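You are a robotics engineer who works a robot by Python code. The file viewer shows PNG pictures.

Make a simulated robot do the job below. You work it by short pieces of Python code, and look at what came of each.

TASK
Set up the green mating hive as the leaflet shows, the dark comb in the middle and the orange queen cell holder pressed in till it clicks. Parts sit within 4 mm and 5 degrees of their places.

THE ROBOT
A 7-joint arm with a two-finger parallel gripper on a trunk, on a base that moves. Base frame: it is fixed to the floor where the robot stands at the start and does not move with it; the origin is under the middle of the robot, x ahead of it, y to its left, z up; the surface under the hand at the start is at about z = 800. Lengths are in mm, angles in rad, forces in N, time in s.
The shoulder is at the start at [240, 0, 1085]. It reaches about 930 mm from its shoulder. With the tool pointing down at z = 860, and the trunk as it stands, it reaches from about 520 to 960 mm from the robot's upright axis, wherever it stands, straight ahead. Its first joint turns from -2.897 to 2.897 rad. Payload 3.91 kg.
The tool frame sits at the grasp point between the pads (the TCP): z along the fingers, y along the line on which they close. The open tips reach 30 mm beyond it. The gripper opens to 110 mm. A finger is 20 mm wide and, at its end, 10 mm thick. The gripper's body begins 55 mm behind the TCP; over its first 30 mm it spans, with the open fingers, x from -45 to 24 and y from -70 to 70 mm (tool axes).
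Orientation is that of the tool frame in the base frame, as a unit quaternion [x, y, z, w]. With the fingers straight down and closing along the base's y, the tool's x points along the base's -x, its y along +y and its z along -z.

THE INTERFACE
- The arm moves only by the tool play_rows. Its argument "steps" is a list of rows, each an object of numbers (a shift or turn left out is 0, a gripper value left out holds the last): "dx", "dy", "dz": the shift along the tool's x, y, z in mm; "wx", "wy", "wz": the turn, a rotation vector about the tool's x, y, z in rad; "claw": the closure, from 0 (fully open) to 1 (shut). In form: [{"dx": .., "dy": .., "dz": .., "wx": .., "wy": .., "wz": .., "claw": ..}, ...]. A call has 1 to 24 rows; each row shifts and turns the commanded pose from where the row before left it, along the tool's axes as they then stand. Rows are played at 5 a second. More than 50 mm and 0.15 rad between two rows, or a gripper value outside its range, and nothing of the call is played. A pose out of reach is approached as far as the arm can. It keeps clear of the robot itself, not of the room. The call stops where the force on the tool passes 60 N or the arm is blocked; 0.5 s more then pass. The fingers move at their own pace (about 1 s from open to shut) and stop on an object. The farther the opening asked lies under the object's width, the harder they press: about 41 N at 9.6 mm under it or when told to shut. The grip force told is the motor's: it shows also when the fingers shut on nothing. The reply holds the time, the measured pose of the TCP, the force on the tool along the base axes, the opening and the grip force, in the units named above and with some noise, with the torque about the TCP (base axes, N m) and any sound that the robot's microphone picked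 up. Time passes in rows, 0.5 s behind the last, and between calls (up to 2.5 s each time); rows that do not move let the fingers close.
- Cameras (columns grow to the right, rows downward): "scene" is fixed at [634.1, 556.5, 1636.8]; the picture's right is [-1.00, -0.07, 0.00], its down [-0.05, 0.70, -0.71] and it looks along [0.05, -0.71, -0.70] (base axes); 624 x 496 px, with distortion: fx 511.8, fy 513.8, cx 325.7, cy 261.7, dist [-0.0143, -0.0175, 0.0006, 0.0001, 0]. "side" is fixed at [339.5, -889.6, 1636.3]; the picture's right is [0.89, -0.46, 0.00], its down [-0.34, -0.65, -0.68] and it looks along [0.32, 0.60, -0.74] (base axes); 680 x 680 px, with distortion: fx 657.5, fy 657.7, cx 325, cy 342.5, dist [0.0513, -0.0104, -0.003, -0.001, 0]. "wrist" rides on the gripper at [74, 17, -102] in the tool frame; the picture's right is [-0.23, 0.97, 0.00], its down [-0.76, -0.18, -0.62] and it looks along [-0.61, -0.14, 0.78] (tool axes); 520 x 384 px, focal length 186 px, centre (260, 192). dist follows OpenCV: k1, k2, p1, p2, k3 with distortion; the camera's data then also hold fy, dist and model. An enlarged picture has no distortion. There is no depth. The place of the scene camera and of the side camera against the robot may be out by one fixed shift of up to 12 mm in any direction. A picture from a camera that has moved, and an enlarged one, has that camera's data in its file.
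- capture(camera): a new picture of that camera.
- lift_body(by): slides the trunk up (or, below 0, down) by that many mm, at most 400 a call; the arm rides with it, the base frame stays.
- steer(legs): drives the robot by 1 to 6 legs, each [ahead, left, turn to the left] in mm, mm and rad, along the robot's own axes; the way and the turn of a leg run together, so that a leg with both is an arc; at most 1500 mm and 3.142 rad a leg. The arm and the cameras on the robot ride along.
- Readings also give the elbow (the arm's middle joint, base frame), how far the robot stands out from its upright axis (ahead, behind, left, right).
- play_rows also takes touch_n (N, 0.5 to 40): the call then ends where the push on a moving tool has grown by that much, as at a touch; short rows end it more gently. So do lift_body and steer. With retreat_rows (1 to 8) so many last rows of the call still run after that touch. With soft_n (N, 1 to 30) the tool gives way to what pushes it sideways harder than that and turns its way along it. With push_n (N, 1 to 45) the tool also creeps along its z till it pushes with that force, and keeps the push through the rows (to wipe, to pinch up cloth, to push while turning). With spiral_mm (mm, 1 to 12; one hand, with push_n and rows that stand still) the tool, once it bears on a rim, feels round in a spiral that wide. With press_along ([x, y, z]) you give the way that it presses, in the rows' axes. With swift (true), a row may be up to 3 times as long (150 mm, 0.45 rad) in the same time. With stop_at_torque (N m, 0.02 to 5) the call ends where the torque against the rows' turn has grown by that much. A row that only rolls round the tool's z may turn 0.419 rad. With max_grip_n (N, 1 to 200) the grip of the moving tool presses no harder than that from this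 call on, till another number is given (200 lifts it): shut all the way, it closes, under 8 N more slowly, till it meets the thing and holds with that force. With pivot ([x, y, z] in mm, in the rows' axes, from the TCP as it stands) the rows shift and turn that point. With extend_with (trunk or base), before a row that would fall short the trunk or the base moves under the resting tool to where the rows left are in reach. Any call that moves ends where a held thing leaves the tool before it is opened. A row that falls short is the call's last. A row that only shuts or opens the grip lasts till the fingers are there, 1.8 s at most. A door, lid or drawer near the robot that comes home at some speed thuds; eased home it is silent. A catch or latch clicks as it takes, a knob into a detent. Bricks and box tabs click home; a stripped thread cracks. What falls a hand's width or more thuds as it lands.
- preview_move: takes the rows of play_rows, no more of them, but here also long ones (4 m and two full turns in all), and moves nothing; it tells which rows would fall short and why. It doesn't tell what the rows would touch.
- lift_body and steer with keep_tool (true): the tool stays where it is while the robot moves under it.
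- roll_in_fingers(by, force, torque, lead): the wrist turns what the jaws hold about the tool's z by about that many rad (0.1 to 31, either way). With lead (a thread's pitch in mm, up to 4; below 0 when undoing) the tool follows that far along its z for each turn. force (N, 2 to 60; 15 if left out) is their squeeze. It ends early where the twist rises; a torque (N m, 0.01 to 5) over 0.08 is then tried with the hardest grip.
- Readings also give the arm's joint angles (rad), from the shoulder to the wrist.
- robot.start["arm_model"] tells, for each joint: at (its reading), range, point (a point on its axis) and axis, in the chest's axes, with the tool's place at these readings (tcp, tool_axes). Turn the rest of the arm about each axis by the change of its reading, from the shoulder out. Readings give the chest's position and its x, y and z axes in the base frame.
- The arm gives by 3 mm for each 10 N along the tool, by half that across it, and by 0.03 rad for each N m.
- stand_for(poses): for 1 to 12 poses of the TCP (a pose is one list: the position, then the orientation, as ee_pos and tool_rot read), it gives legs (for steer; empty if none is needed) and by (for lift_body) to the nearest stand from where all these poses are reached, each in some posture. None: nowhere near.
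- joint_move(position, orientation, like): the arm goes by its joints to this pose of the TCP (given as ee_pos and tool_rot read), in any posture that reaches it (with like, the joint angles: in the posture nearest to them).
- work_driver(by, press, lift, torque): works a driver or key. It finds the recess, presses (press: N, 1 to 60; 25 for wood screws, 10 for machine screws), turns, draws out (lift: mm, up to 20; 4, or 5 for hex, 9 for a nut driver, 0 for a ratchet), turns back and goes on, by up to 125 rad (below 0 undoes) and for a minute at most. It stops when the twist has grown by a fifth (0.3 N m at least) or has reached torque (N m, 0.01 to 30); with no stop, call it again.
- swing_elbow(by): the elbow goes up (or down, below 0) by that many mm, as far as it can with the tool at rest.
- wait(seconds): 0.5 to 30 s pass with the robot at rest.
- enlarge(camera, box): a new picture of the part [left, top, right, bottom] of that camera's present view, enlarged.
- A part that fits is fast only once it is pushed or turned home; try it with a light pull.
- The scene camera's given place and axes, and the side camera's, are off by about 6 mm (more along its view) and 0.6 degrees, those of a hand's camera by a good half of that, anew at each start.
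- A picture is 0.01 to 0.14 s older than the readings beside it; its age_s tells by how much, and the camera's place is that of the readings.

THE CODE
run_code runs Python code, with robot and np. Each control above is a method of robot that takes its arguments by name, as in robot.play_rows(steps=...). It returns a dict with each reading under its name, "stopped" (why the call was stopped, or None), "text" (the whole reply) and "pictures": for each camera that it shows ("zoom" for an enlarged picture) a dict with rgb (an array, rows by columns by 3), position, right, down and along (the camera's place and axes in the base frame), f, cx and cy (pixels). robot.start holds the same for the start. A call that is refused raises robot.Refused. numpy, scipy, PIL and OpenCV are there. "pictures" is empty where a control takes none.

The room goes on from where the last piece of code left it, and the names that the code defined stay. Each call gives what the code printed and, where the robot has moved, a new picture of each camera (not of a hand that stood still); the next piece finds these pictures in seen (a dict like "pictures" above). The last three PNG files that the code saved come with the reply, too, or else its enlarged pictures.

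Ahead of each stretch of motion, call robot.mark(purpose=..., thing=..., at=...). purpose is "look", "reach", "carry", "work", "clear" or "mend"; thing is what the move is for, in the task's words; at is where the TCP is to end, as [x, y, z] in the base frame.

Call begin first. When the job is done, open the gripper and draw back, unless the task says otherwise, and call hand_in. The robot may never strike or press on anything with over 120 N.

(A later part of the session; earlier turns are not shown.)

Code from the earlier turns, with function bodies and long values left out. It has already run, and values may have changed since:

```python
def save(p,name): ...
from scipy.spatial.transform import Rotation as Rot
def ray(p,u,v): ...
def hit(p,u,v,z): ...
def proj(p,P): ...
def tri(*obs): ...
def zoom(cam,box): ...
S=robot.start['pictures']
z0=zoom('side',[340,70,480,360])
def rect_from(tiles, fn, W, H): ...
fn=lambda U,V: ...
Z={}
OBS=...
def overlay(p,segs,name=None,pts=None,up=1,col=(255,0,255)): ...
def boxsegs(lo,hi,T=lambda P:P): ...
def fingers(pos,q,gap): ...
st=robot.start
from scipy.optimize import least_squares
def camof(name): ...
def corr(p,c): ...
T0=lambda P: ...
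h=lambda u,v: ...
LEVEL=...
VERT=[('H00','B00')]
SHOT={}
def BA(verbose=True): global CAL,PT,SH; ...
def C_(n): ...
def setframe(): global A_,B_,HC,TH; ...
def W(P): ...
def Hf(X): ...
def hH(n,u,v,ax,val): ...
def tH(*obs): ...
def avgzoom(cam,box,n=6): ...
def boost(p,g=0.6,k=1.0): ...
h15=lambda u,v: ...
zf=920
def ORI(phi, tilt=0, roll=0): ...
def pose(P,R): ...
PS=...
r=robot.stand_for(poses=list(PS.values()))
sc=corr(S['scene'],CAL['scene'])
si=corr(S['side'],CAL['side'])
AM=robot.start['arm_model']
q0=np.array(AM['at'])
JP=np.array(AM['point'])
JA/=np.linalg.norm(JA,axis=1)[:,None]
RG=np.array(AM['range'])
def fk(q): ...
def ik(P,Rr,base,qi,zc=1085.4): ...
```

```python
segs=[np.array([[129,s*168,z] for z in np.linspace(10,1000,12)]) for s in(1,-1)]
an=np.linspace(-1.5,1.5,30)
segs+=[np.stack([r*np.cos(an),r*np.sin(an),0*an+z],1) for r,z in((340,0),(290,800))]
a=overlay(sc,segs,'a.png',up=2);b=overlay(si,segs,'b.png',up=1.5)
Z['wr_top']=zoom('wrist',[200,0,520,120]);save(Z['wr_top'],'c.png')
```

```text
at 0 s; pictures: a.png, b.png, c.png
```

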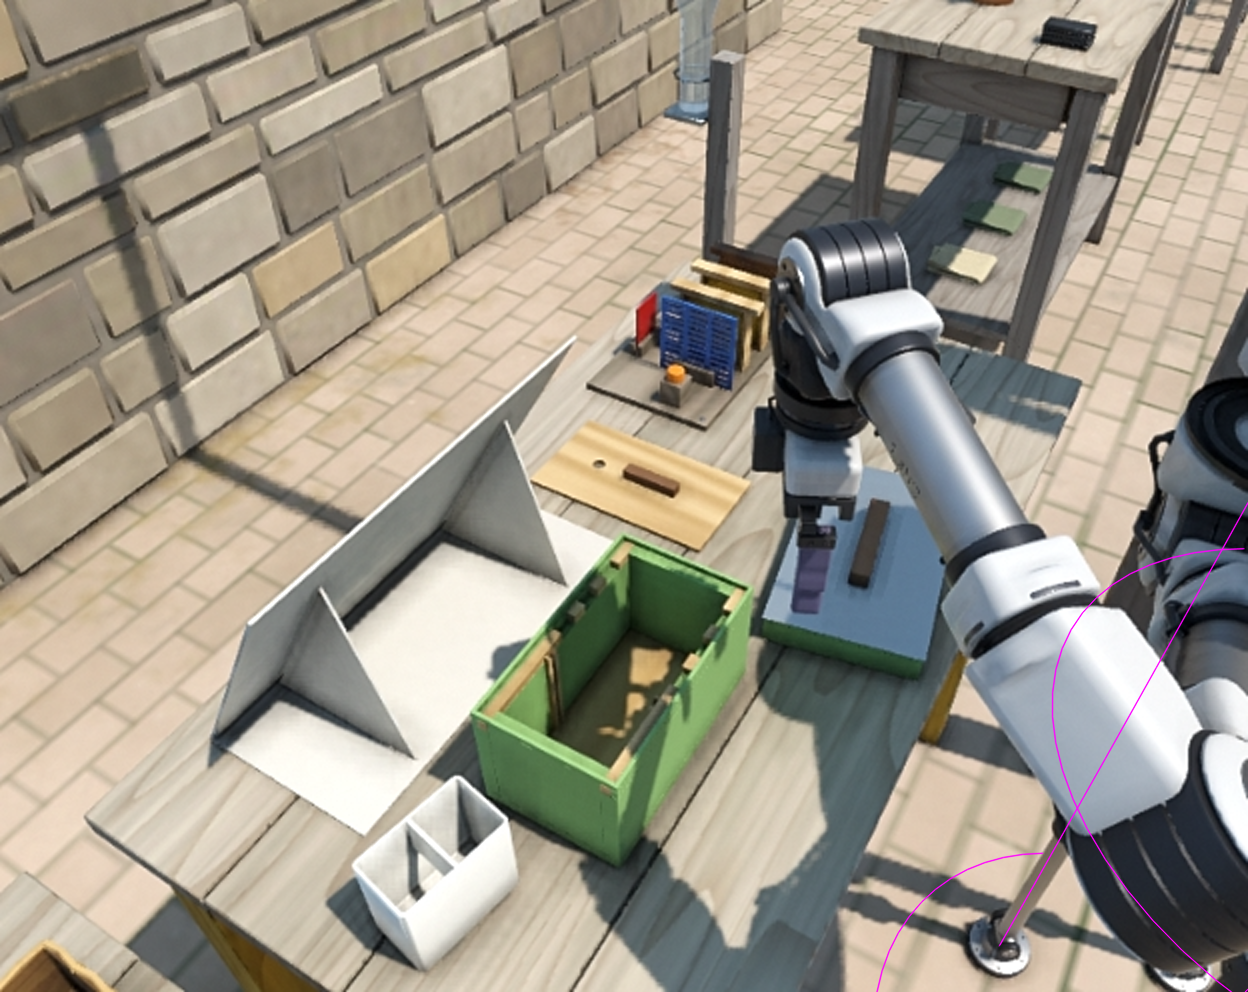

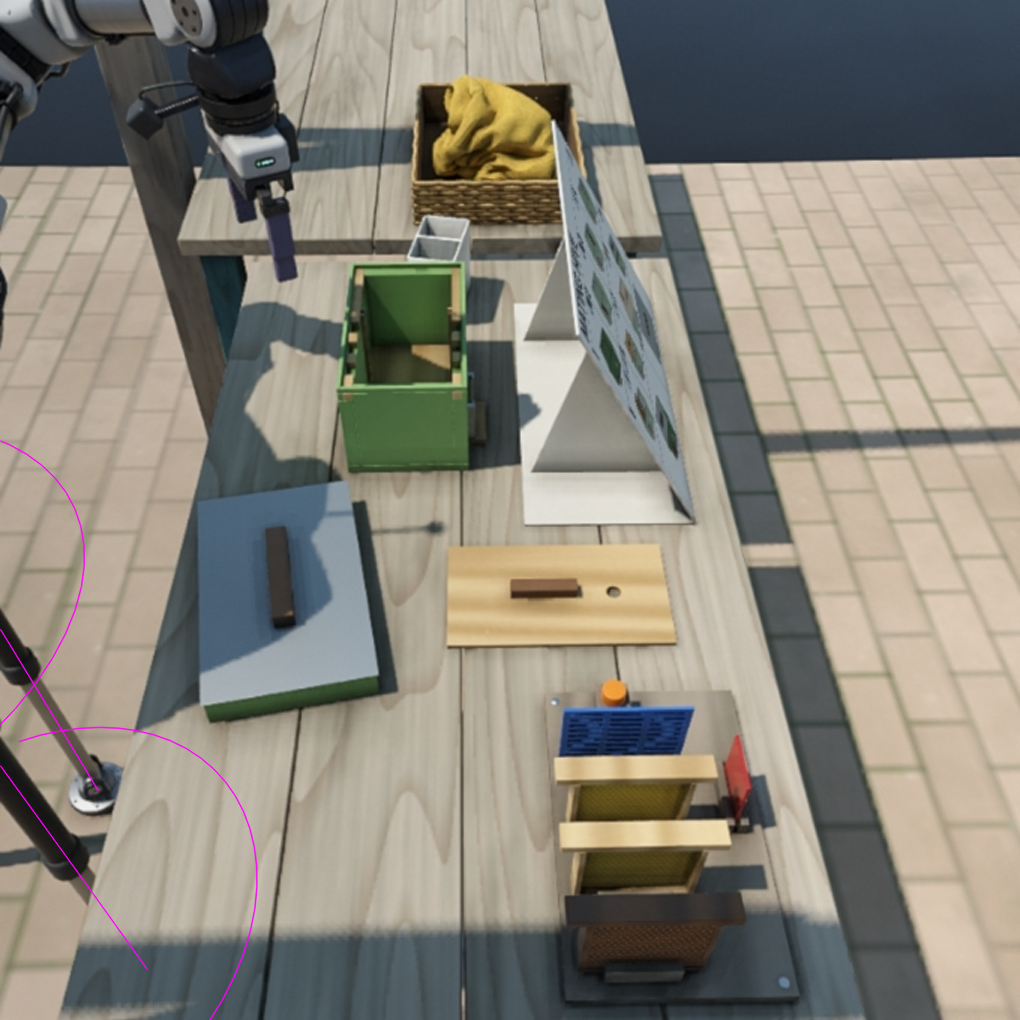

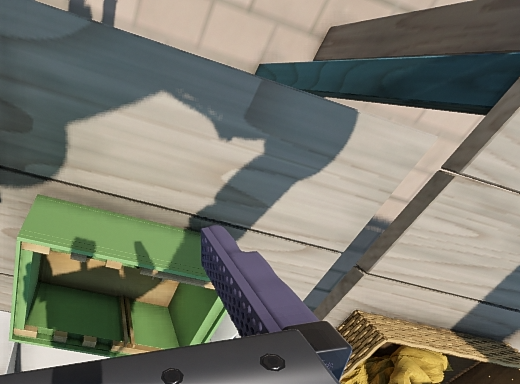

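```python
PS={'slide':pose([302,-547.7,897],ORI(180,5)),'slide_up':pose([302,-547.7,940],ORI(180,5)),'slide_hi':pose([84,-39.5,960],ORI(180,5)),'slide_in':pose([84,-39.5,900],ORI(180,5)),
'exc':pose([199,-518,930],ORI(360)),'exc_hi':pose([0,30,1060],ORI(360)),'exc_in':pose([0,30,935],ORI(360)),
'feed':pose([37.5,217.5,910],ORI(349)),'feed_up':pose([37.5,217.5,1050],ORI(349)),'feed_in':pose([0,71,925],ORI(270)),
'dark':pose([198.7,-676,930],ORI(360)),'dark_up':pose([198.7,-676,1050],ORI(360)),'fr_hi':pose([0,-77,1060],ORI(360)),'fr_in':pose([0,-77,940],ORI(360)),'cover':pose([147,-308,838],ORI(360)),
'cover_in':pose([0,14,960],ORI(270)),'hold':pose([199,-460,870],ORI(270)),'hold_in':pose([0,-59,990],ORI(270)),
'roof':pose([-120.8,-311,868],ORI(280)),'roof_up':pose([-120.8,-311,1010],ORI(280)),'roof_on':pose([0,0,970],ORI(270))}
for ba,bb,hd,zc in [(-560,-320,0,1085),(-585,-325,0,1160)]:
    X=W([ba,bb,0]);base=(X[0],X[1],TH+np.radians(hd));print(base)
    for k,v in PS.items():
        qi=q0.copy();qi[6]=1.0 if not k.startswith('slide') else 2.3
        q,e,el=ik(v[:3],Rot.from_quat(v[3:]),base,qi,zc);print(k,q,round(e,1),el)
```

```text
(np.float64(56.66139133217271), np.float64(-38.53746390231754), np.float64(-0.4579908282331443))
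slide [-0.11  1.58  1.54  0.9   1.52  1.66  2.35] 0.0 [  41.64 -316.83 1090.46]
slide_up [-0.1   1.64  1.52  0.88  1.49  1.72  2.35] 0.0 [  40.64 -319.97 1112.56]
slide_hi [-1.47  1.64  1.43  1.76  1.45  1.78  2.83] 0.0 [-249.     33.37 1115.2 ]
slide_in [-1.48  1.59  1.54  1.78  1.52  1.68  2.83] 0.0 [-251.85   35.13 1092.64]
exc [-0.43  1.69  1.56  1.58  1.45  1.58 -1.15] 0.0 [  19.84 -203.8  1127.77]
exc_hi [-1.77  1.85  1.33  1.78  1.24  1.74 -0.08] 0.0 [-354.52   23.39 1193.24]
exc_in [-1.78  1.64  1.48  1.9   1.47  1.63 -0.12] 0.0 [-360.76   38.2  1114.23]
feed [-1.55  1.6   1.53  1.13  1.56  1.62  0.61] 0.0 [-276.58   38.87 1097.33]
feed_up [-1.49  1.79  1.43  0.99  1.46  1.8   0.67] 0.0 [-257.09   26.34 1168.13]
feed_in [-1.78  1.59  1.47  1.78  1.53  1.66  1.56] 0.0 [-358.65   39.48 1095.1 ]
dark [-0.01  1.66  1.56  1.22  1.49  1.61 -1.21] 0.0 [  38.86 -351.97 1116.87]
dark_up [ 0.03  1.87  1.55  1.09  1.32  1.73 -1.15] 0.0 [  22.73 -366.51 1190.82]
fr_hi [-1.76  1.96  1.3   2.03  1.11  1.63 -0.33] 0.0 [-349.18   10.51 1228.98]
fr_in [-1.73  1.69  1.47  2.14  1.41  1.59 -0.42] 0.0 [-342.89   37.74 1133.18]
cover [-0.99  1.41  1.57  1.93  1.72  1.63 -0.93] 0.0 [ -96.79  -41.13 1028.17]
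cover_in [-1.77  1.6   1.38  1.92  1.47  1.73  1.4 ] 0.0 [-355.5    39.49 1103.2 ]
hold [-0.57  1.54  1.57  1.66  1.6   1.57  0.48] 0.0 [   2.38 -156.33 1074.86]
hold_in [-1.71  1.62  1.29  2.07  1.39  1.79  1.19] 0.0 [-337.53   40.33 1110.96]
roof [-1.33  1.15  1.51  2.57  1.58  2.01  0.14] 50.6 [-207.12   -8.77  939.35]
roof_up [-1.19  1.44  0.96  2.57  1.01  2.01 -0.08] 26.1 [-161.07    3.94 1059.92]
roof_on [-1.76  1.61  1.36  1.95  1.46  1.75  1.36] 0.0 [-352.8    39.61 1105.62]
(np.float64(32.02709047975205), np.float64(-31.96850496558875), np.float64(-0.4579908282331443))
slide [-0.01  1.48  1.57  0.66  1.57  1.57  2.49] 0.0 [  13.92 -356.69 1128.46]
slide_up [-0.02  1.54  1.56  0.69  1.55  1.63  2.47] 0.0 [  15.52 -352.32 1150.05]
slide_hi [-1.41  1.58  1.56  1.69  1.54  1.66  2.86] 0.0 [-254.01   25.05 1162.14]
slide_in [-1.41  1.52  1.66  1.68  1.61  1.57  2.87] 0.0 [-252.61   24.   1137.95]
exc [-0.4   1.5   1.55  1.49  1.65  1.58 -1.08] 0.0 [  -0.98 -216.54 1133.46]
exc_hi [-1.71  1.73  1.43  1.79  1.38  1.67 -0.1 ] 0.0 [-359.2    31.07 1221.92]
exc_in [-1.71  1.52  1.58  1.83  1.63  1.58 -0.11] 0.0 [-361.73   35.74 1139.7 ]
feed [-1.46  1.5   1.59  1.    1.62  1.52  0.65] 0.0 [-269.96   27.95 1135.21]
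feed_up [-1.44  1.69  1.49  0.97  1.52  1.7   0.66] 0.0 [-264.59   24.66 1205.73]
feed_in [-1.71  1.53  1.61  1.71  1.61  1.53  1.57] 0.0 [-359.7    36.1  1145.39]
dark [ 0.01  1.52  1.56  1.12  1.63  1.56 -1.13] 0.0 [  13.97 -365.02 1140.94]
dark_up [ 0.03  1.73  1.55  1.08  1.44  1.66 -1.11] 0.0 [   9.29 -370.12 1217.12]
fr_hi [-1.67  1.8   1.42  2.04  1.3   1.6  -0.38] 0.0 [-346.21   26.28 1246.14]
fr_in [-1.66  1.51  1.58  2.08  1.63  1.6  -0.42] 0.0 [-343.59   36.03 1138.21]
cover [-0.96  1.23  1.6   1.79  1.91  1.61 -0.82] 0.0 [-122.32  -66.48 1039.99]
cover_in [-1.71  1.56  1.55  1.87  1.57  1.59  1.41] 0.0 [-360.95   36.33 1157.07]
hold [-0.53  1.43  1.64  1.54  1.71  1.5   0.56] 0.0 [ -20.72 -174.26 1105.77]
hold_in [-1.68  1.58  1.48  2.04  1.52  1.65  1.2 ] 0.0 [-347.65   36.64 1165.9 ]
roof [-1.48  1.09  1.82  2.57  1.97  1.88  0.3 ] 22.4 [-283.06  -14.31  985.48]
roof_up [-1.26  1.28  1.24  2.57  1.35  2.01  0.07] 29.2 [-205.57   -3.82 1069.31]
roof_on [-1.71  1.57  1.53  1.91  1.56  1.61  1.37] 0.0 [-359.58   36.4  1160.12]
at 0 s; pictures: none, as the robot has not moved
```

```python
def arcleg(dx,dy,th):
    if abs(th)<1e-6: return [dx,dy,0.]
    M=np.array([[np.sin(th),-(1-np.cos(th))],[1-np.cos(th),np.sin(th)]])/th
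    v=np.linalg.solve(M,[dx,dy]);return [float(v[0]),float(v[1]),float(th)]
LOG=[]
def rec(r,show=True):
    global LAST
    LAST=r;LOG.append({k:v for k,v in r.items() if k!='pictures'})
    if show:
        R=Rot.from_quat(r['tool_rot']);x=R.apply([1,0,0]);z=R.apply([0,0,1])
        F=np.array(r['ft_force'])
        print('t',r['clock'],'H',Hf(r['ee_pos']),'phi %.2f'%(np.degrees(np.arctan2(x@B_,x@A_))%360),'lean(a,b) deg',np.degrees([-z@A_,-z@B_]),'F(abz)',np.array([F@A_,F@B_,F[2]]),'gap',r['finger_gap'],'grip',r['finger_force'],'stopped',r['stopped'])
    return r
X=W([-555,-320,0])
robot.mark(purpose='reach',thing='red entrance slide',at=[float(v) for v in W([2,-314,1093])])
r=rec(robot.steer(legs=[arcleg(X[0],X[1],TH)]));print(r['text'])
```

```text
t 2.0 H [  -1.18 -320.2  1092.9 ] phi 179.64 lean(a,b) deg [0. 0.] F(abz) [0.05 0.36 0.5 ] gap 109.9 grip 0.1 stopped None
clock: 2.0
ee_pos: [557.8, -285.8, 1092.9]
tool_rot: [0.23, 0.973, 0.0, 0.0]
ft_force: [0.2, 0.3, 0.5]
torque: [0.0, -0.01, 0.02]
finger_gap: 109.9
finger_force: 0.1
joint angles: [-1.19, 1.805, 1.019, 2.229, 1.033, 1.836, 1.962]
elbow: [553.2, 56.9, 1187.6]
trunk travel left (down, up): [-600.0, 82.0]
robot x, y, heading: [62.0, -36.4, -0.468]
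stands out: [603.0, 340.0, 374.0, 340.0]
chest position: [185.3, -103.0, 1085.5]
chest axes: [[0.8927, -0.4507, -0.0002], [0.4507, 0.8927, 0.0002], [0.0001, -0.0002, 1.0]]
at 2 s; pictures: scene, wrist, side
```

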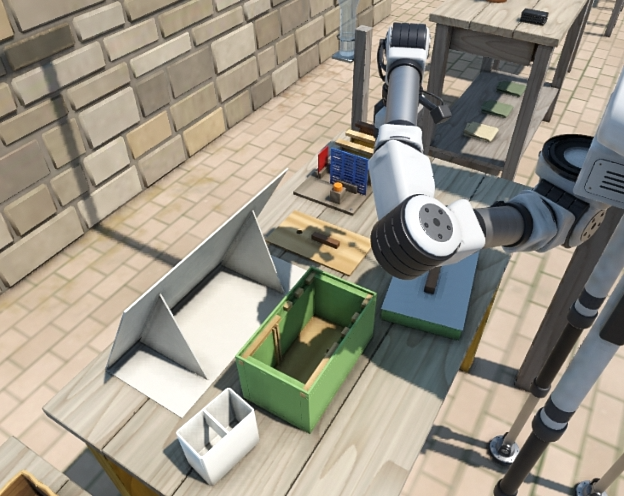

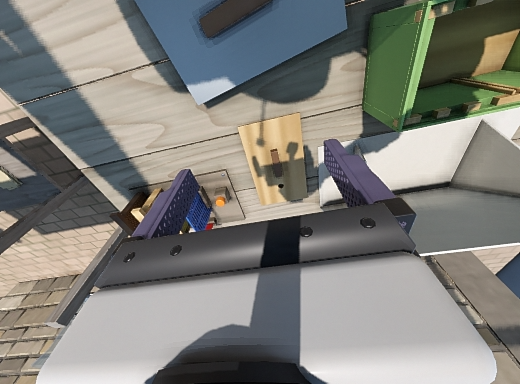

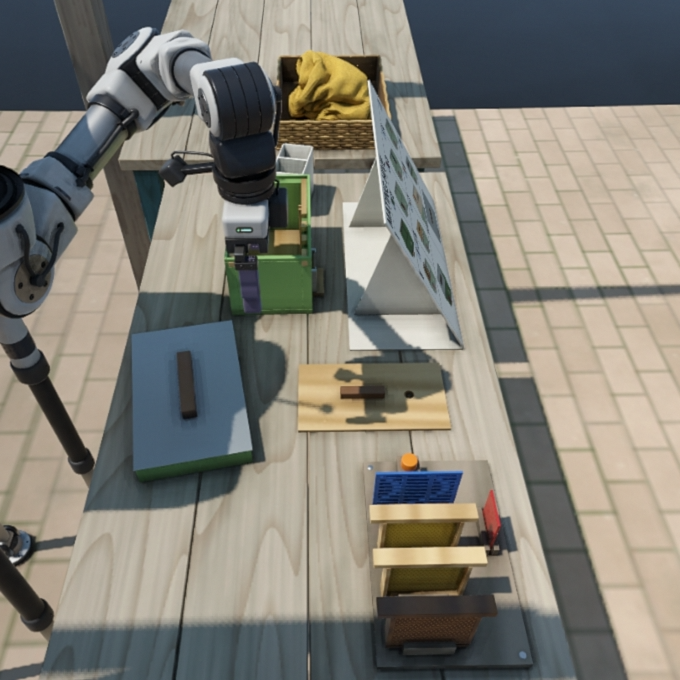

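```python
def camintool(r,p):
    R=Rot.from_quat(r['tool_rot']).inv();return R.apply(np.array(p['position'])-r['ee_pos']),R.apply(p['along']),R.apply(p['right'])
np.set_printoptions(precision=3)
print(camintool(st,S['wrist']));print(camintool(LAST,seen['wrist']))
np.set_printoptions(precision=2)
Z['wr2_hive']=zoom('wrist',[330,0,520,140]);Z['wr2_cov']=zoom('wrist',[170,95,340,221]);Z['wr2_post']=zoom('wrist',[20,130,260,340])
for n in('wr2_hive','wr2_cov','wr2_post'):SHOT[n]=2
for n in('wr_hive','wr_rack','wr_roof'):SHOT[n]=1
P=np.array(list(PT.values()))
overlay(C_('wr2_hive'),[],'a.png',pts=P,up=2);overlay(C_('wr2_cov'),[],'b.png',pts=P,up=2);overlay(C_('wr2_post'),[],'c.png',pts=P,up=2);
```

```text
(array([  76.667,   16.453, -102.6  ]), array([-0.607, -0.142,  0.782]), array([-0.229,  0.973, -0.001]))
(array([  73.488,   18.113, -102.7  ]), array([-0.607, -0.143,  0.781]), array([-0.229,  0.973,  0.   ]))
at 2 s; pictures: a.png, b.png, c.png
```

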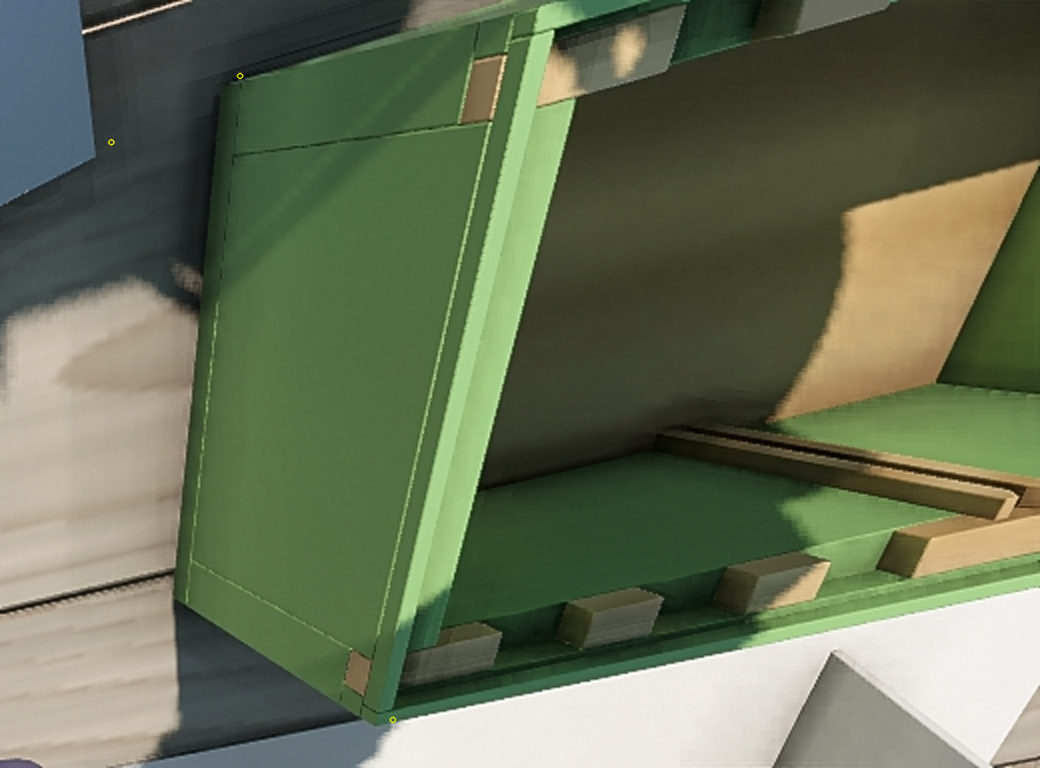

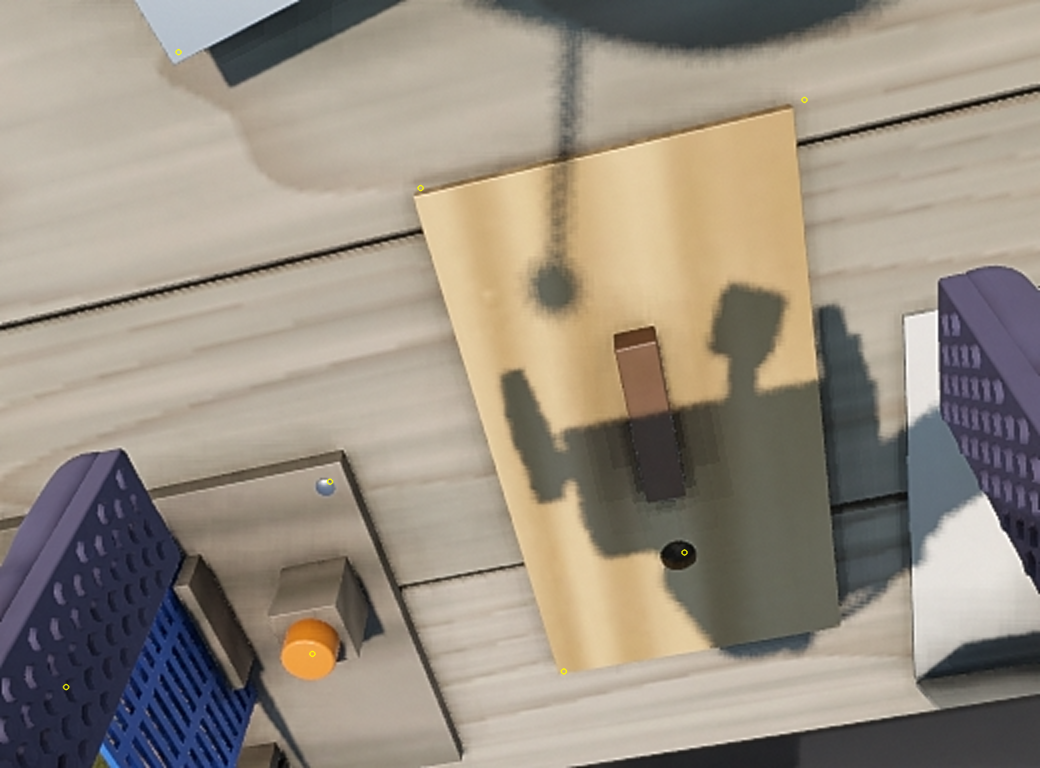

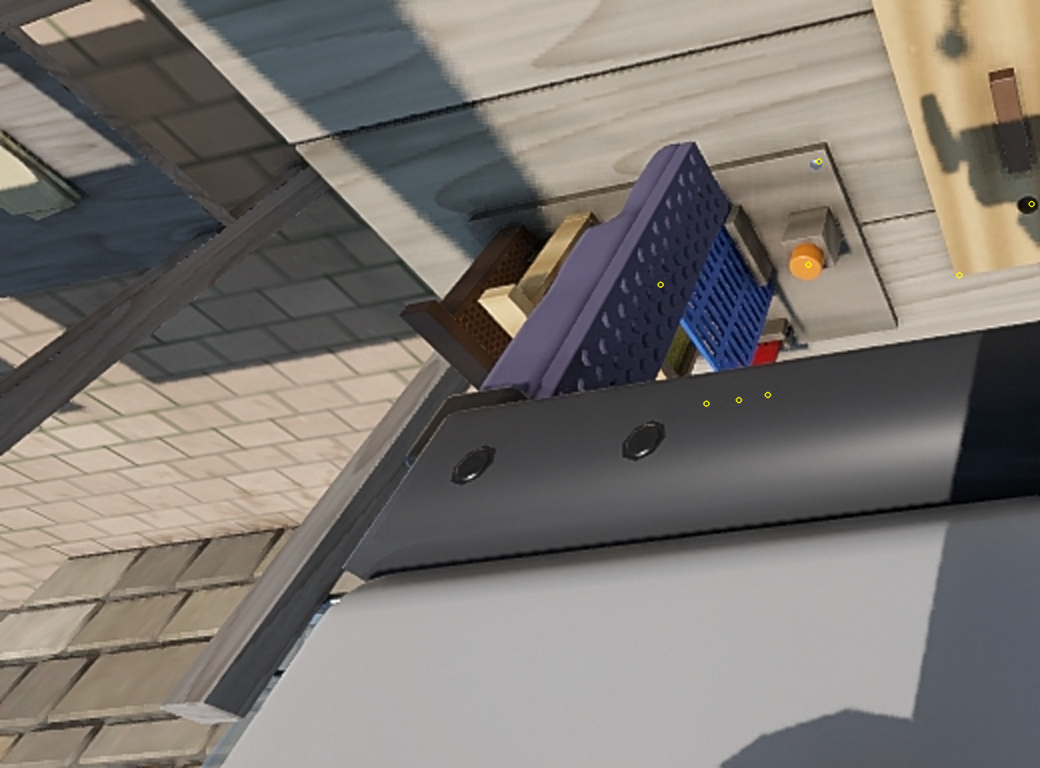

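```python
print(robot.preview_move(steps=[{'dx':0}]))
print(seen['wrist']['position'],LAST['pictures']['wrist']['position'] if 'wrist' in LAST['pictures'] else None,Z['wr2_cov']['position'])
for i in range(2):
    r=robot.wait(seconds=0.5);p=robot.capture(camera='wrist')['pictures']['wrist']
    print(r['clock'],r['ee_pos'],r['tool_rot'],r['chest position'],r['robot x, y, heading'],r['joint angles'],p['position'],np.array(p['along'])*1000)
```

```text
{'stopped': None, 'text': 'every row is in reach', 'every row is in reach': '', 'pictures': {}}
[ 500.2 -236.7 1195.6] None [ 500.2 -236.7 1195.6]
2.5 [557.8, -285.9, 1093.0] [0.231, 0.973, 0.0, 0.0] [185.4, -102.9, 1085.5] [62.1, -36.5, -0.468] [-1.19, 1.805, 1.019, 2.229, 1.031, 1.836, 1.962] [ 500.2 -236.8 1195.6] [ 478.9 -400.3 -781.3]
3.0 [557.8, -286.0, 1093.0] [0.231, 0.973, 0.0, 0.0] [185.4, -102.9, 1085.5] [62.1, -36.5, -0.468] [-1.19, 1.805, 1.019, 2.229, 1.031, 1.836, 1.962] [ 500.2 -236.8 1195.6] [ 478.9 -400.2 -781.3]
at 3 s; pictures: scene, wrist, side
```

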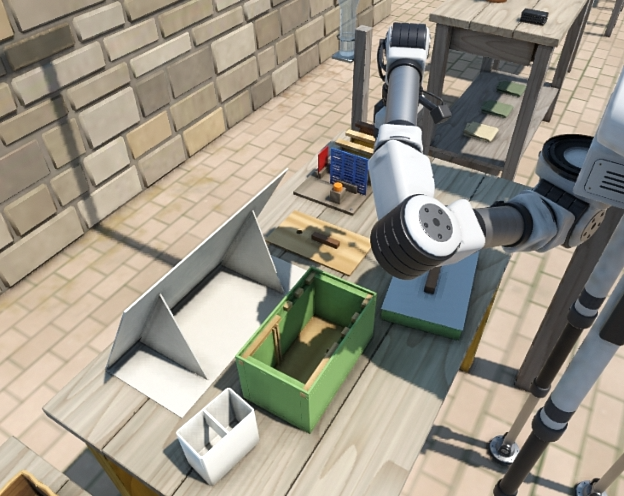

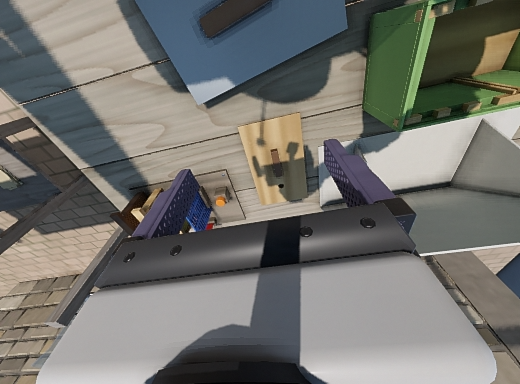

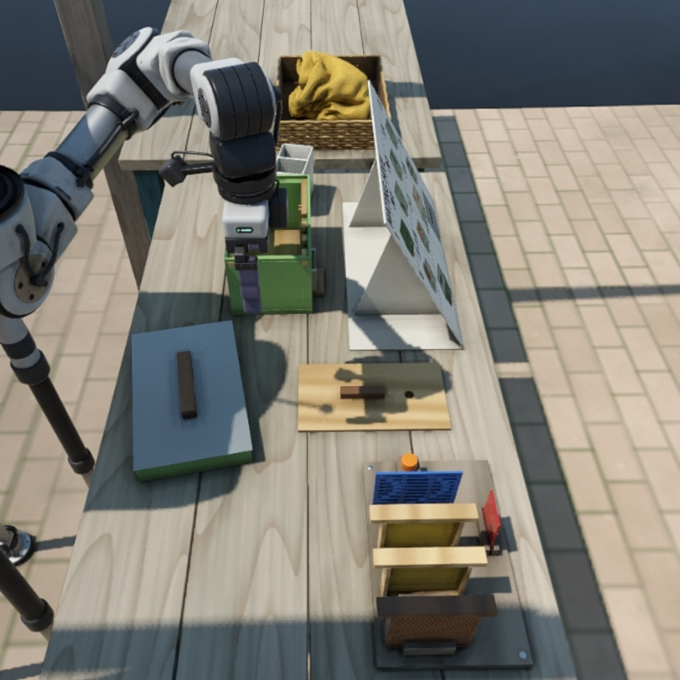

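```python
rec(r,False)
def Rcam(p):
    R=np.stack([p['right'],p['down'],p['along']],1);return Rot.from_matrix(R)
NOM=[Rot.from_quat(st['tool_rot']).inv()*Rcam(S['wrist']),Rot.from_quat([0.2305,0.9731,0,0]).inv()*Rcam(seen['wrist'])]
RTC=Rot.concatenate(NOM).mean()
PTC=np.array([74,17,-102.6])
TP={1:(np.array(st['ee_pos']),Rcam(S['wrist'])*RTC.inv(),0),2:(np.array(LAST['ee_pos']),Rcam(seen['wrist'])*RTC.inv(),1)}  # shot: pos, rot, stand
STAND=1
for n in('wr_fl','wr_fr','si_grip','sc_grip'):SHOT[n]=1
FIX=[('wr_fl',[10,-55,30],h(616,79),2),('wr_fl',[-10,-55,30],h(708,255),2),
('wr_fr',[10,55,30],h(178,119),2),('wr_fr',[-10,55,30],h(182,333),2),
('si_grip',[10,55,30],(266,407),2.5),('si_grip',[-10,55,30],(334,390),2.5),('si_grip',[0,-63,30],(455,628),4),('sc_grip',[0,63,30],(223,401),4)]
LIN=[('wr_fl',[-10,-55,30],[-10,-55,-20],h(515,710),2),('wr_fr',[-10,55,30],[-10,55,-20],h(404,742),3),
('wr_fr',[10,55,30],[10,55,-20],h(565,712),2),('wr_fl',[10,-55,30],[10,-55,-20],h(330,580),2)]
def toolpose(s,SH,ST):
    p,R,k=TP[s];d=SH.get(s,np.zeros(6));e=ST.get(k,np.zeros(3))
    Ry=Rot.from_rotvec([0,0,e[2]]);p=Ry.apply(p)+[e[0],e[1],0]
    return p+d[:3],Rot.from_rotvec(d[3:])*Ry*R
def mkcam(n,CAL,SH,ST):
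    c=camof(n)
    if c!='wrist': return corr(Z[n],CAL[c])
    p,R=toolpose(SHOT[n],SH,ST);q=dict(Z[n]);q['position']=p+R.apply(PTC+CAL[c][:3])
    q['right'],q['down'],q['along']=(R*RTC*Rot.from_rotvec(CAL[c][3:])).as_matrix().T
    return q
def C_(n): return mkcam(n,CAL,SH,ST)
SIG={}
def BA(verbose=True):
    global CAL,PT,SH,ST
    names=list(OBS);cams=['scene','side','wrist']
    shots=sorted({SHOT[n] for k in names for n,_,_ in OBS[k] if n in SHOT}|{SHOT[f[0]] for f in FIX})
    stands=sorted({TP[s][2] for s in shots}-{1})
    X0=np.array([PT[k] if k in PT else tri(*[(C_(c),u,v) for c,u,v in OBS[k]])[0] for k in names])
    n1=18+6*len(shots);ns=n1+3*len(stands)
    sg=np.array([1,1,1,.001,.001,.001])
    def unpack(x):
        return ({c:x[6*i:6*i+6]*sg for i,c in enumerate(cams)},{s:x[18+6*i:24+6*i]*sg for i,s in enumerate(shots)},
          {k:x[n1+3*i:n1+3*i+3]*[1,1,.001] for i,k in enumerate(stands)},dict(zip(names,x[ns:].reshape(-1,3))))
    byimg={}
    for k in names:
        for n,u,v in OBS[k]: byimg.setdefault(n,[]).append((k,u,v))
    def res(x,det=False):
        C,Sx,Sk,P=unpack(x);cache={};tp={}
        def cam(n):
            if n not in cache: cache[n]=mkcam(n,C,Sx,Sk)
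            return cache[n]
        def TT(n,X):
            s=SHOT[n]
            if s not in tp: tp[s]=toolpose(s,Sx,Sk)
            return tp[s][0]+tp[s][1].apply(X)
        r=[];D=[]
        for n,L in byimg.items():
            E=proj(cam(n),[P[k] for k,_,_ in L])-np.array([[u,v] for _,u,v in L]);r+=list(E.ravel()/SIG.get(n,0.6 if n[:2]=='wr' else 1.0))
            if det:D+=[(k[0],n,e) for k,e in zip(L,E)]
        for n,X,uv,s in FIX:
            e=proj(cam(n),TT(n,X))[0]-uv;r+=list(e/s);D.append(('fix',n,e))
        for n,A,B,uv,s in LIN:
            a,b=proj(cam(n),TT(n,[A,B]));d=(b-a)/np.linalg.norm(b-a);e=d[0]*(uv[1]-a[1])-d[1]*(uv[0]-a[0]);r.append(e/s);D.append(('lin',n,np.array([e])))
        for g in LEVEL:
            zz=np.array([P[k][2] for k in g]);r+=list((zz-zz.mean())/0.25)
        for a,b in VERT: r+=list((P[a]-P[b])[:2]/0.3)
        for c in cams:
            s=(9,10) if c!='wrist' else (3.5,6)
            r+=list(C[c][:3]/s[0])+list(C[c][3:]*1000/s[1])
        for s in shots: r+=list(Sx[s][:3]/0.5)+list(Sx[s][3:]*1000/1.5)
        for k in stands: r+=list(Sk[k]/[3,3,.004])
        return D if det else np.array(r)
    x0=np.concatenate([CAL[c]/sg for c in cams]+[SH.get(s,np.zeros(6))/sg for s in shots]+[ST.get(k,np.zeros(3))/[1,1,.001] for k in stands]+[X0.ravel()])
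    sol=least_squares(res,x0,loss='soft_l1',f_scale=2,max_nfev=25,ftol=1e-5)
    CAL,SH,ST,PT=unpack(sol.x)
    if verbose:
        for c in cams: print(c,CAL[c][:3],np.degrees(CAL[c][3:]))
        for s in shots: print('shot',s,SH[s][:3],np.degrees(SH[s][3:]))
        for k in stands: print('stand',k,ST[k][:2],np.degrees(ST[k][2]))
        for k,n,e in res(sol.x,True):
            if np.linalg.norm(e)>1.6: print('  res',k,n,e)
        print('cost',sol.cost)
ST={};SH={};CAL['wrist']=np.zeros(6)
def add(k,*o): OBS.setdefault(k,[]).append(tuple(o))
add('H10','wr2_hive',*h(374,725));add('B00','wr2_hive',*h(219,96));add('R11','wr2_hive',*h(95,157))
add('B10','wr2_hive',*h(174,598));add('B10','si_hive',476,651);VERT.append(('H10','B10'));LEVEL.append(['B00','B10'])
add('R10','wr2_cov',*h(174,64));add('C00','wr2_cov',*h(414,197));add('C01','wr2_cov',*h(793,108));add('C10','wr2_cov',*h(561,674))
add('C11','wr2_cov',*h(840,625));add('C11','si_cover',598,171);LEVEL[1].append('C11')
add('hole','wr2_cov',*h(678,555));add('screw','wr2_cov',*h(325,486.5));add('org','wr2_cov',*h(308,657))
add('K00','wr2_cov',*h(342,461));add('K00','sc_rack',358,445);add('K00','si_rack1',14,101)
add('K10','wr2_cov',*h(459,759));add('K10','sc_rack',89,346);add('K10','si_rack1',578,92);LEVEL.append(['K00','K10'])
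add('gus','wr2_hive',*h(835,651));add('gus','sc_leaf',*h(847,498));add('gus','si_leaf',208,572)
Z['si2_grip']=zoom('side',[195,210,308,323]);SHOT['si2_grip']=2
BA();setframe();print(HC,np.degrees(TH))
for k in PT: print(k,Hf(PT[k]))
def fing(s,gap):
    p,R=toolpose(s,SH,ST);return fingers(p,R.as_quat(),gap)
overlay(C_('si2_grip'),fing(2,110),'a.png',up=1.5);
print('post',tH(('wr2_post',*h(205,712)),('sc_hand',*h(0,0)))[0]*0, Hf(tri((C_('wr2_post'),*h(205,712)),(corr(S['scene'],CAL['scene']),364,28))[0]))
```

```text
scene [-2.23  3.93 12.14] [0.24 0.3  0.09]
side [-0.54  5.88 17.61] [ 0.13  0.11 -0.03]
wrist [ 2.79  4.04 -2.4 ] [ 0.04  0.16 -0.31]
shot 1 [-0.02 -0.13 -0.69] [-0.05 -0.03  0.03]
shot 2 [ 0.59 -0.15  0.27] [ 0.06 -0.02 -0.09]
stand 0 [-1.33 -4.15] -0.005430286661753112
  res H00 si_hive [ 2.2  -0.11]
  res B00 si_hive [2.77 1.03]
  res H10 sc_hive [-1.68 -0.54]
  res B00 sc_hive [-2.02 -1.84]
  res H00 wr_hive [-0.24 -2.35]
  res gus wr2_hive [-73.95  -8.05]
  res C00 wr_rack [0.28 2.16]
  res C01 wr_rack [-0.95  2.35]
  res bl0 sc_rack [0.87 1.37]
  res gus sc_leaf [-0.66 22.78]
  res gus si_leaf [ -97.63 -191.99]
  res fix wr_fr [-0.46 -2.06]
  res fix si_grip [-4.02  0.33]
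  res fix si_grip [-2.44 -4.16]
  res fix sc_grip [ 4.42 -2.24]
cost 940.5885593584851
[698.98  -3.13   0.  ] -26.204719788431618
H00 [ -69.43 -119.82  928.45]
H10 [  69.43 -119.52  928.16]
H01 [-69.78 119.08 928.37]
H11 [ 69.78 120.26 928.23]
B00 [ -69.48 -120.06  800.92]
C00 [  45.22 -372.64  805.85]
C01 [  46.18 -241.77  805.8 ]
C10 [ 275.06 -374.19  805.92]
hole [ 219.35 -308.98  806.03]
screw [ 148.36 -442.54  810.93]
bl0 [ 144.16 -517.51  917.75]
bl1 [ 250.84 -518.24  917.57]
rd1 [ 291.75 -523.28  881.6 ]
rd0 [ 291.41 -572.23  881.39]
org [ 197.3  -460.37  856.79]
R11 [ -64.99 -166.21  835.17]
R01 [-225.88 -195.4   835.22]
R10 [ -18.14 -424.53  835.12]
fb0 [  8.55 223.24 901.34]
fb1 [ 66.43 211.66 901.27]
B10 [  69.62 -119.5   800.99]
C11 [ 276.35 -243.97  805.83]
K00 [ 138.72 -432.25  809.44]
K10 [ 317.12 -434.02  809.49]
gus [ 73.96 -26.45 905.6 ]
post [ 0. -0.  0.] [  448.73 -1082.87   999.55]
at 3 s; pictures: a.png
```

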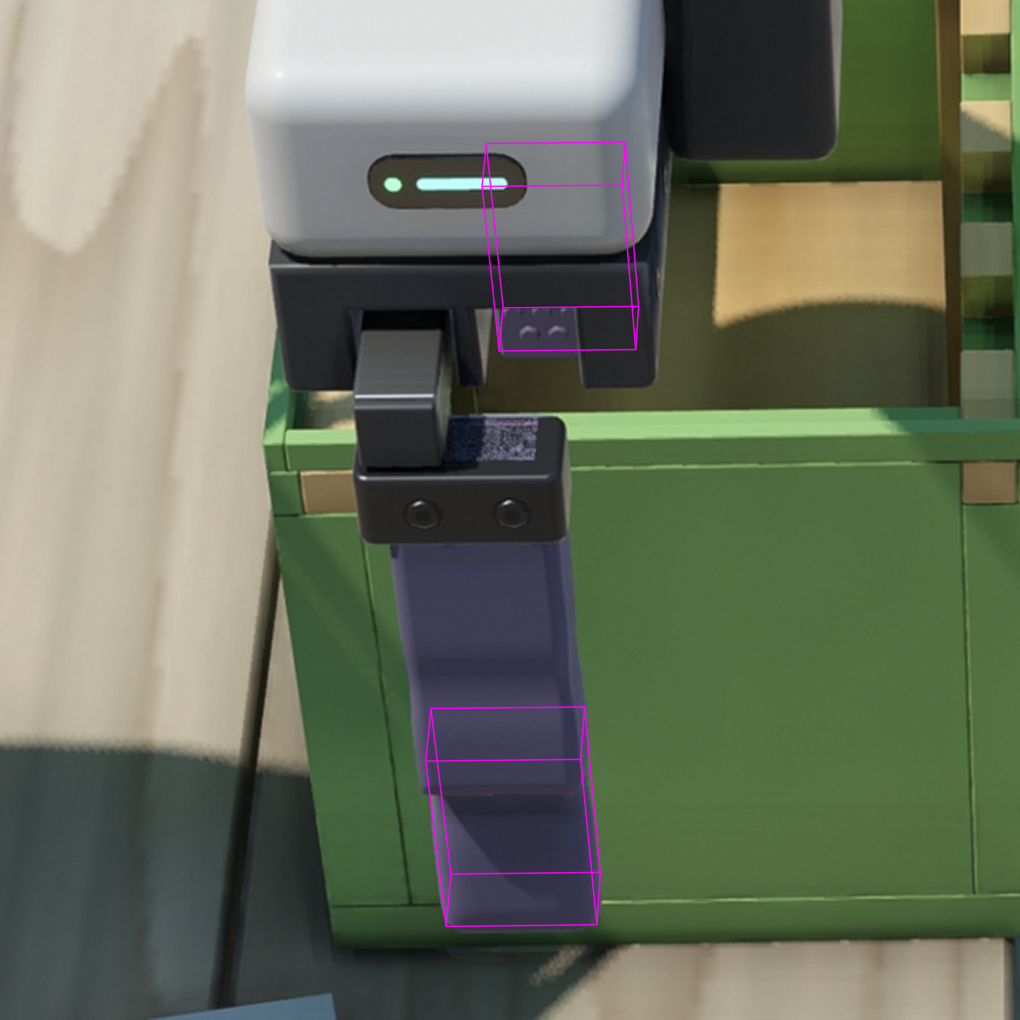

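```python
OBS['gus']=[('sc_leaf',*h(847,498)),('si_leaf',208,572)];PT.pop('gus')
OBS['gus2']=[('wr2_hive',*h(835,651)),('sc_leaf',*h(564,822)),('si_leaf',196,364)]
FIX+=[('si2_grip',[10,55,30],h15(499,357),2),('si2_grip',[0,-63,30],h15(522,929),4)]
BA();setframe();print(HC,np.degrees(TH))
print({k:Hf(PT[k]) for k in('rd0','rd1','B00','H00')})
from scipy.interpolate import CubicSpline,PchipInterpolator
def cur():
    return np.array(LAST['ee_pos'],float),Rot.from_quat(LAST['tool_rot'])
def claw(g): return float(np.clip(1-g/110,0,1))
def rows_from(p,R,poses,claws=None):
    out=[]
    for i,(P,Q) in enumerate(poses):
        d=R.inv().apply(P-p);w=(R.inv()*Q).as_rotvec()
        row=dict(dx=float(d[0]),dy=float(d[1]),dz=float(d[2]),wx=float(w[0]),wy=float(w[1]),wz=float(w[2]))
        if claws is not None and claws[i] is not None: row['claw']=float(claws[i])
        out.append(row);p,R=P,Q
    return out
def smoothpath(pts,blend):
    # polyline with rounded corners
    pts=[np.array(p,float) for p in pts];out=[pts[0]]
    for i in range(1,len(pts)-1):
        a,b,c=pts[i-1],pts[i],pts[i+1];r=blend[i-1] if hasattr(blend,'__len__') else blend
        la,lc=np.linalg.norm(b-a),np.linalg.norm(c-b)
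        r1=min(r,la*(0.5 if i>1 else 0.98));r2=min(r,lc*(0.5 if i<len(pts)-2 else 0.98))
        A=b+(a-b)/la*r1;C=b+(c-b)/lc*r2
        out+=[(1-t)**2*A+2*t*(1-t)*b+t*t*C for t in np.linspace(0,1,20)]
    out.append(pts[-1]);out=np.array(out)
    s=np.r_[0,np.cumsum(np.linalg.norm(np.diff(out,axis=0),axis=1))];k=np.r_[True,np.diff(s)>1e-6]
    return out[k],s[k]
def plan(wps,R1=None,blend=50,vmax=45,v0=12,v1=8,acc=14,rot=(0,1),turn=None,gap=None,gwin=(0,0.7),wmax=0.14,start=None):
    p,R=start or cur();pts,s=smoothpath([p]+[W(w) for w in wps],blend);L=s[-1]
    R1=R if R1 is None else R1
    if turn is None: yaw=np.zeros(3);rest=(R1*R.inv()).as_rotvec()
    else:
        yaw=np.array([0,0,np.radians(turn)]);rest=(Rot.from_rotvec(-yaw)*R1*R.inv()).as_rotvec()
    ang=np.linalg.norm(yaw+rest) if turn is None else np.linalg.norm(yaw)+np.linalg.norm(rest)
    ss=np.linspace(0,L,2000)
    def fr(x):
        u=np.clip((x/L-rot[0])/(rot[1]-rot[0]),0,1);return 0.6*u+0.4*(u*u*(3-2*u))
    dw=np.abs(np.gradient(fr(ss),ss))*ang+1e-9
    v=np.minimum(np.minimum(vmax,wmax/dw),np.minimum(np.sqrt(v0**2+2*acc*ss),np.sqrt(v1**2+2*acc*0.6*(L-ss))))
    ds=ss[1]-ss[0]
    for i in range(1,len(v)): v[i]=min(v[i],np.sqrt(v[i-1]**2+2*acc*ds))
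    for i in range(len(v)-2,-1,-1): v[i]=min(v[i],np.sqrt(v[i+1]**2+2*acc*ds))
    t=np.r_[0,np.cumsum(ds/((v[1:]+v[:-1])/2))];n=max(1,int(np.ceil(t[-1])))
    sk=np.interp(np.arange(1,n+1)*t[-1]/n,t,ss)
    poses=[(np.array([np.interp(x,s,pts[:,j]) for j in range(3)]),Rot.from_rotvec(yaw*fr(x))*Rot.from_rotvec(rest*fr(x))*R) for x in sk]
    cl=None
    if gap is not None:
        cl=[claw(gap) if x/L>=gwin[0] else None for x in sk]
    return rows_from(p,R,poses,cl),poses
def play(rows,**kw):
    for i in range(0,len(rows),24):
        r=rec(robot.play_rows(steps=rows[i:i+24],**kw))
        if r['stopped']: print(r['text']);break
    return r
def mark(purpose,thing,at): robot.mark(purpose=purpose,thing=thing,at=[float(round(v,1)) for v in W(at)])
rd=Hf((PT['rd0']+PT['rd1'])/2);print(rd)
tgt=[rd[0]+10,rd[1],rd[2]+30+18]
rows,poses=plan([[rd[0]+12,rd[1]+5,1010],tgt],ORI(180,3),blend=70,gap=68,gwin=(0.2,1))
print(len(rows),robot.preview_move(steps=rows)['text']);print(np.array([Hf(p) for p,_ in poses]))
```

```text
scene [ 1.4   3.28 16.47] [ 0.24  0.18 -0.02]
side [ 0.56  3.56 22.33] [ 0.09 -0.03 -0.1 ]
wrist [ 2.99  3.64 -2.6 ] [ 0.04  0.32 -0.38]
shot 1 [-0.06 -0.11 -0.26] [-0.08 -0.03  0.03]
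shot 2 [0.05 0.11 0.35] [ 0.11 -0.04 -0.04]
stand 0 [-2.26 -4.97] 0.017012980992730967
  res H00 si_hive [ 1.72 -0.17]
  res B00 si_hive [2.46 0.72]
  res H10 sc_hive [-2.   -0.47]
  res B00 sc_hive [-1.97 -1.5 ]
  res H00 wr_hive [-0.13 -2.45]
  res C00 wr_rack [0.25 2.13]
  res C01 wr_rack [-1.02  2.26]
  res bl1 sc_rack [-0.59 -1.52]
  res fix wr_fr [-1.   -1.58]
  res fix si_grip [-3.78  1.27]
  res fix si_grip [-2.21 -1.85]
  res fix sc_grip [2.36 0.11]
  res fix si2_grip [-0.39 -2.25]
  res lin wr_fr [-1.88]
cost 59.86217568548451
[696.95  -3.37   0.  ] -26.06912715304925
{'rd0': array([ 290.01, -568.87,  883.13]), 'rd1': array([ 290.32, -520.22,  883.34]), 'B00': array([ -69.25, -119.18,  803.19]), 'H00': array([ -69.12, -119.03,  930.02])}
[ 290.16 -544.54  883.23]
13 every row is in reach
[[  13.45 -325.58 1089.1 ]
 [  37.97 -343.75 1082.38]
 [  71.14 -368.34 1073.29]
 [ 105.29 -393.64 1063.94]
 [ 139.44 -418.95 1054.58]
 [ 173.59 -444.26 1045.22]
 [ 207.75 -469.57 1035.87]
 [ 241.9  -494.88 1026.51]
 [ 273.5  -518.76 1012.3 ]
 [ 292.52 -534.44  987.64]
 [ 299.34 -541.42  962.2 ]
 [ 300.4  -543.76  942.87]
 [ 300.16 -544.54  931.23]]
at 3 s; pictures: scene, wrist, side
```

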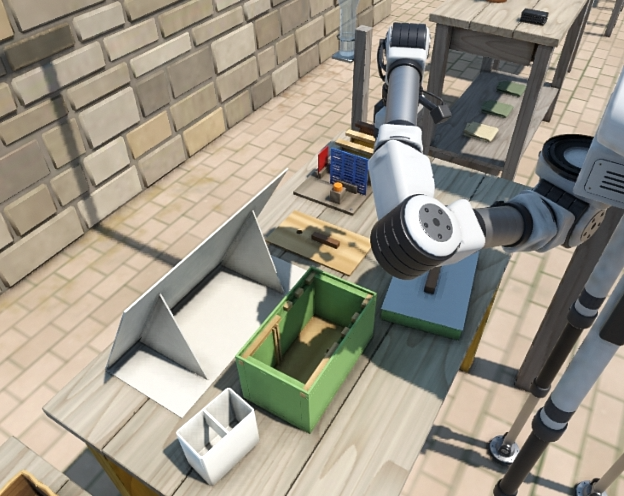

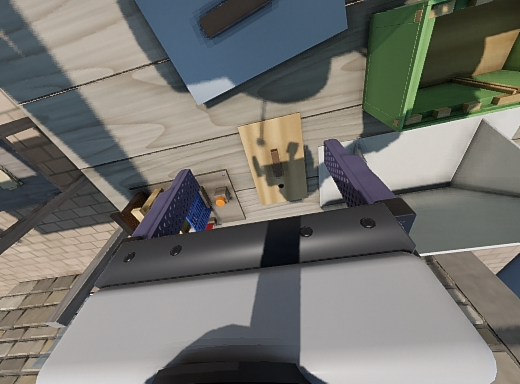

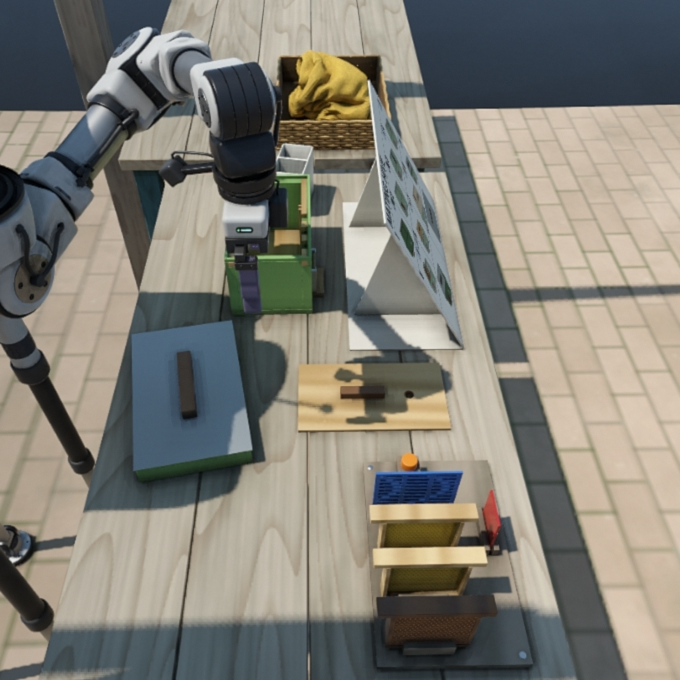

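```python
mark('reach','red entrance slide',tgt)
r=play(rows);print(r['text']);print('aim',Hf(poses[-1][0]))
NS=[2]
def newshot():
    NS[0]+=1;s=NS[0];p=robot.capture(camera='wrist')['pictures']['wrist']
    TP[s]=(np.array(LAST['ee_pos'],float),Rcam(p)*RTC.inv(),STAND)
    print('shot',s,'cam in tool',TP[s][1].inv().apply(np.array(p['position'])-LAST['ee_pos']),'rot diff',np.degrees((TP[s][1]*Rot.from_quat(LAST['tool_rot']).inv()).as_rotvec()))
    return s
def Zs(name,box,n=1):
    Z[name]=zoom(camof(name),box) if n==1 else avgzoom(camof(name),box,n);SHOT[name]=NS[0];return name
newshot()
```

```text
t 6.0 H [ 301.02 -545.1   933.1 ] phi 179.94 lean(a,b) deg [2.81 0.06] F(abz) [-0.45  0.   -0.6 ] gap 67.7 grip 0.1 stopped None
clock: 6.0
ee_pos: [727.8, -625.3, 933.1]
tool_rot: [0.226, 0.974, 0.005, -0.024]
ft_force: [-0.4, 0.2, -0.6]
torque: [0.02, 0.03, -0.01]
finger_gap: 67.7
finger_force: 0.1
joint angles: [-0.145, 1.693, 1.634, 0.967, 1.398, 1.623, 2.311]
elbow: [602.7, -295.1, 1126.3]
joints allow a turn about the tool's z of: [0.698, -5.411]
trunk travel left (down, up): [-600.0, 82.0]
robot x, y, heading: [62.2, -36.5, -0.468]
stands out: [924.0, 340.0, 340.0, 340.0]
chest position: [185.4, -102.9, 1085.7]
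chest axes: [[0.8925, -0.451, 0.0], [0.451, 0.8925, 0.0], [0.0, 0.0, 1.0]]
aim [ 300.16 -544.54  931.23]
shot 3 cam in tool [  76.03   16.87 -102.45] rot diff [0.17 0.03 0.07]
at 6 s; pictures: scene, wrist, side
```

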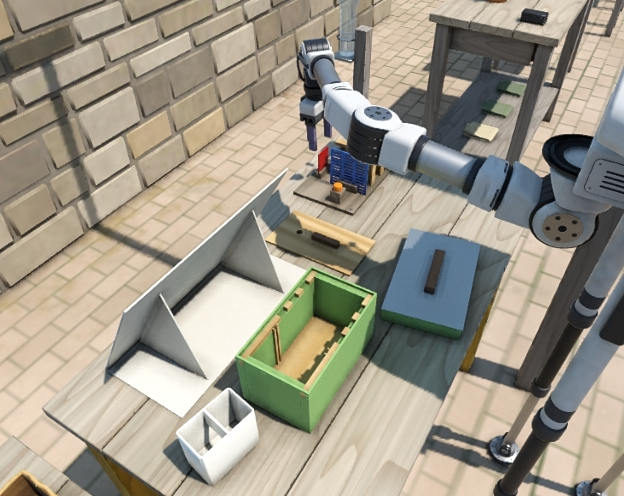

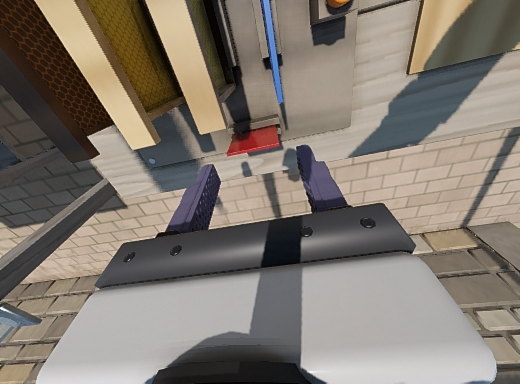

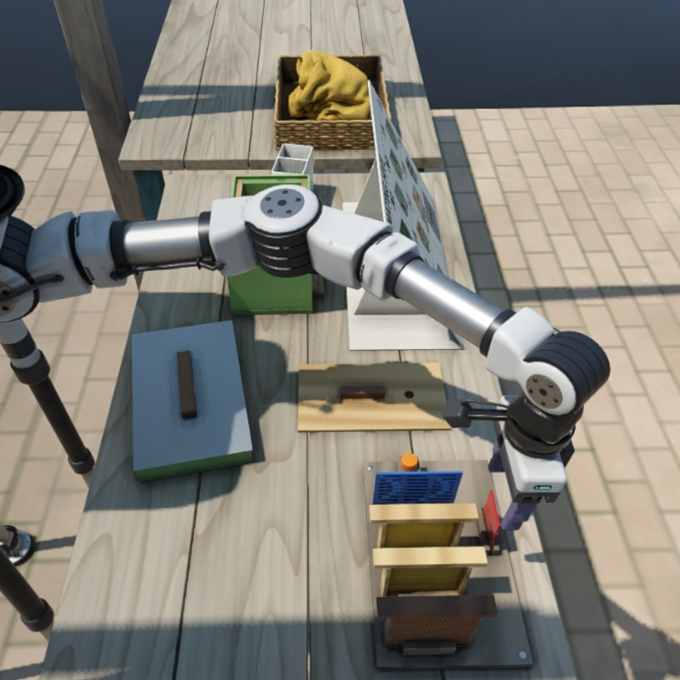

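```python
Zs('wr3_red',[190,100,330,204]);Zs('si3_red',[455,445,570,560]);Zs('sc3_red',[275,110,379,193])
P=np.array(list(PT.values()));f3=fing(3,67.7)
overlay(C_('wr3_red'),f3,'a.png',pts=P,up=2);overlay(C_('si3_red'),f3,'b.png',pts=P,up=1.5);overlay(C_('sc3_red'),f3,'c.png',pts=P,up=2);
```

```text
at 6 s; pictures: a.png, b.png, c.png
```

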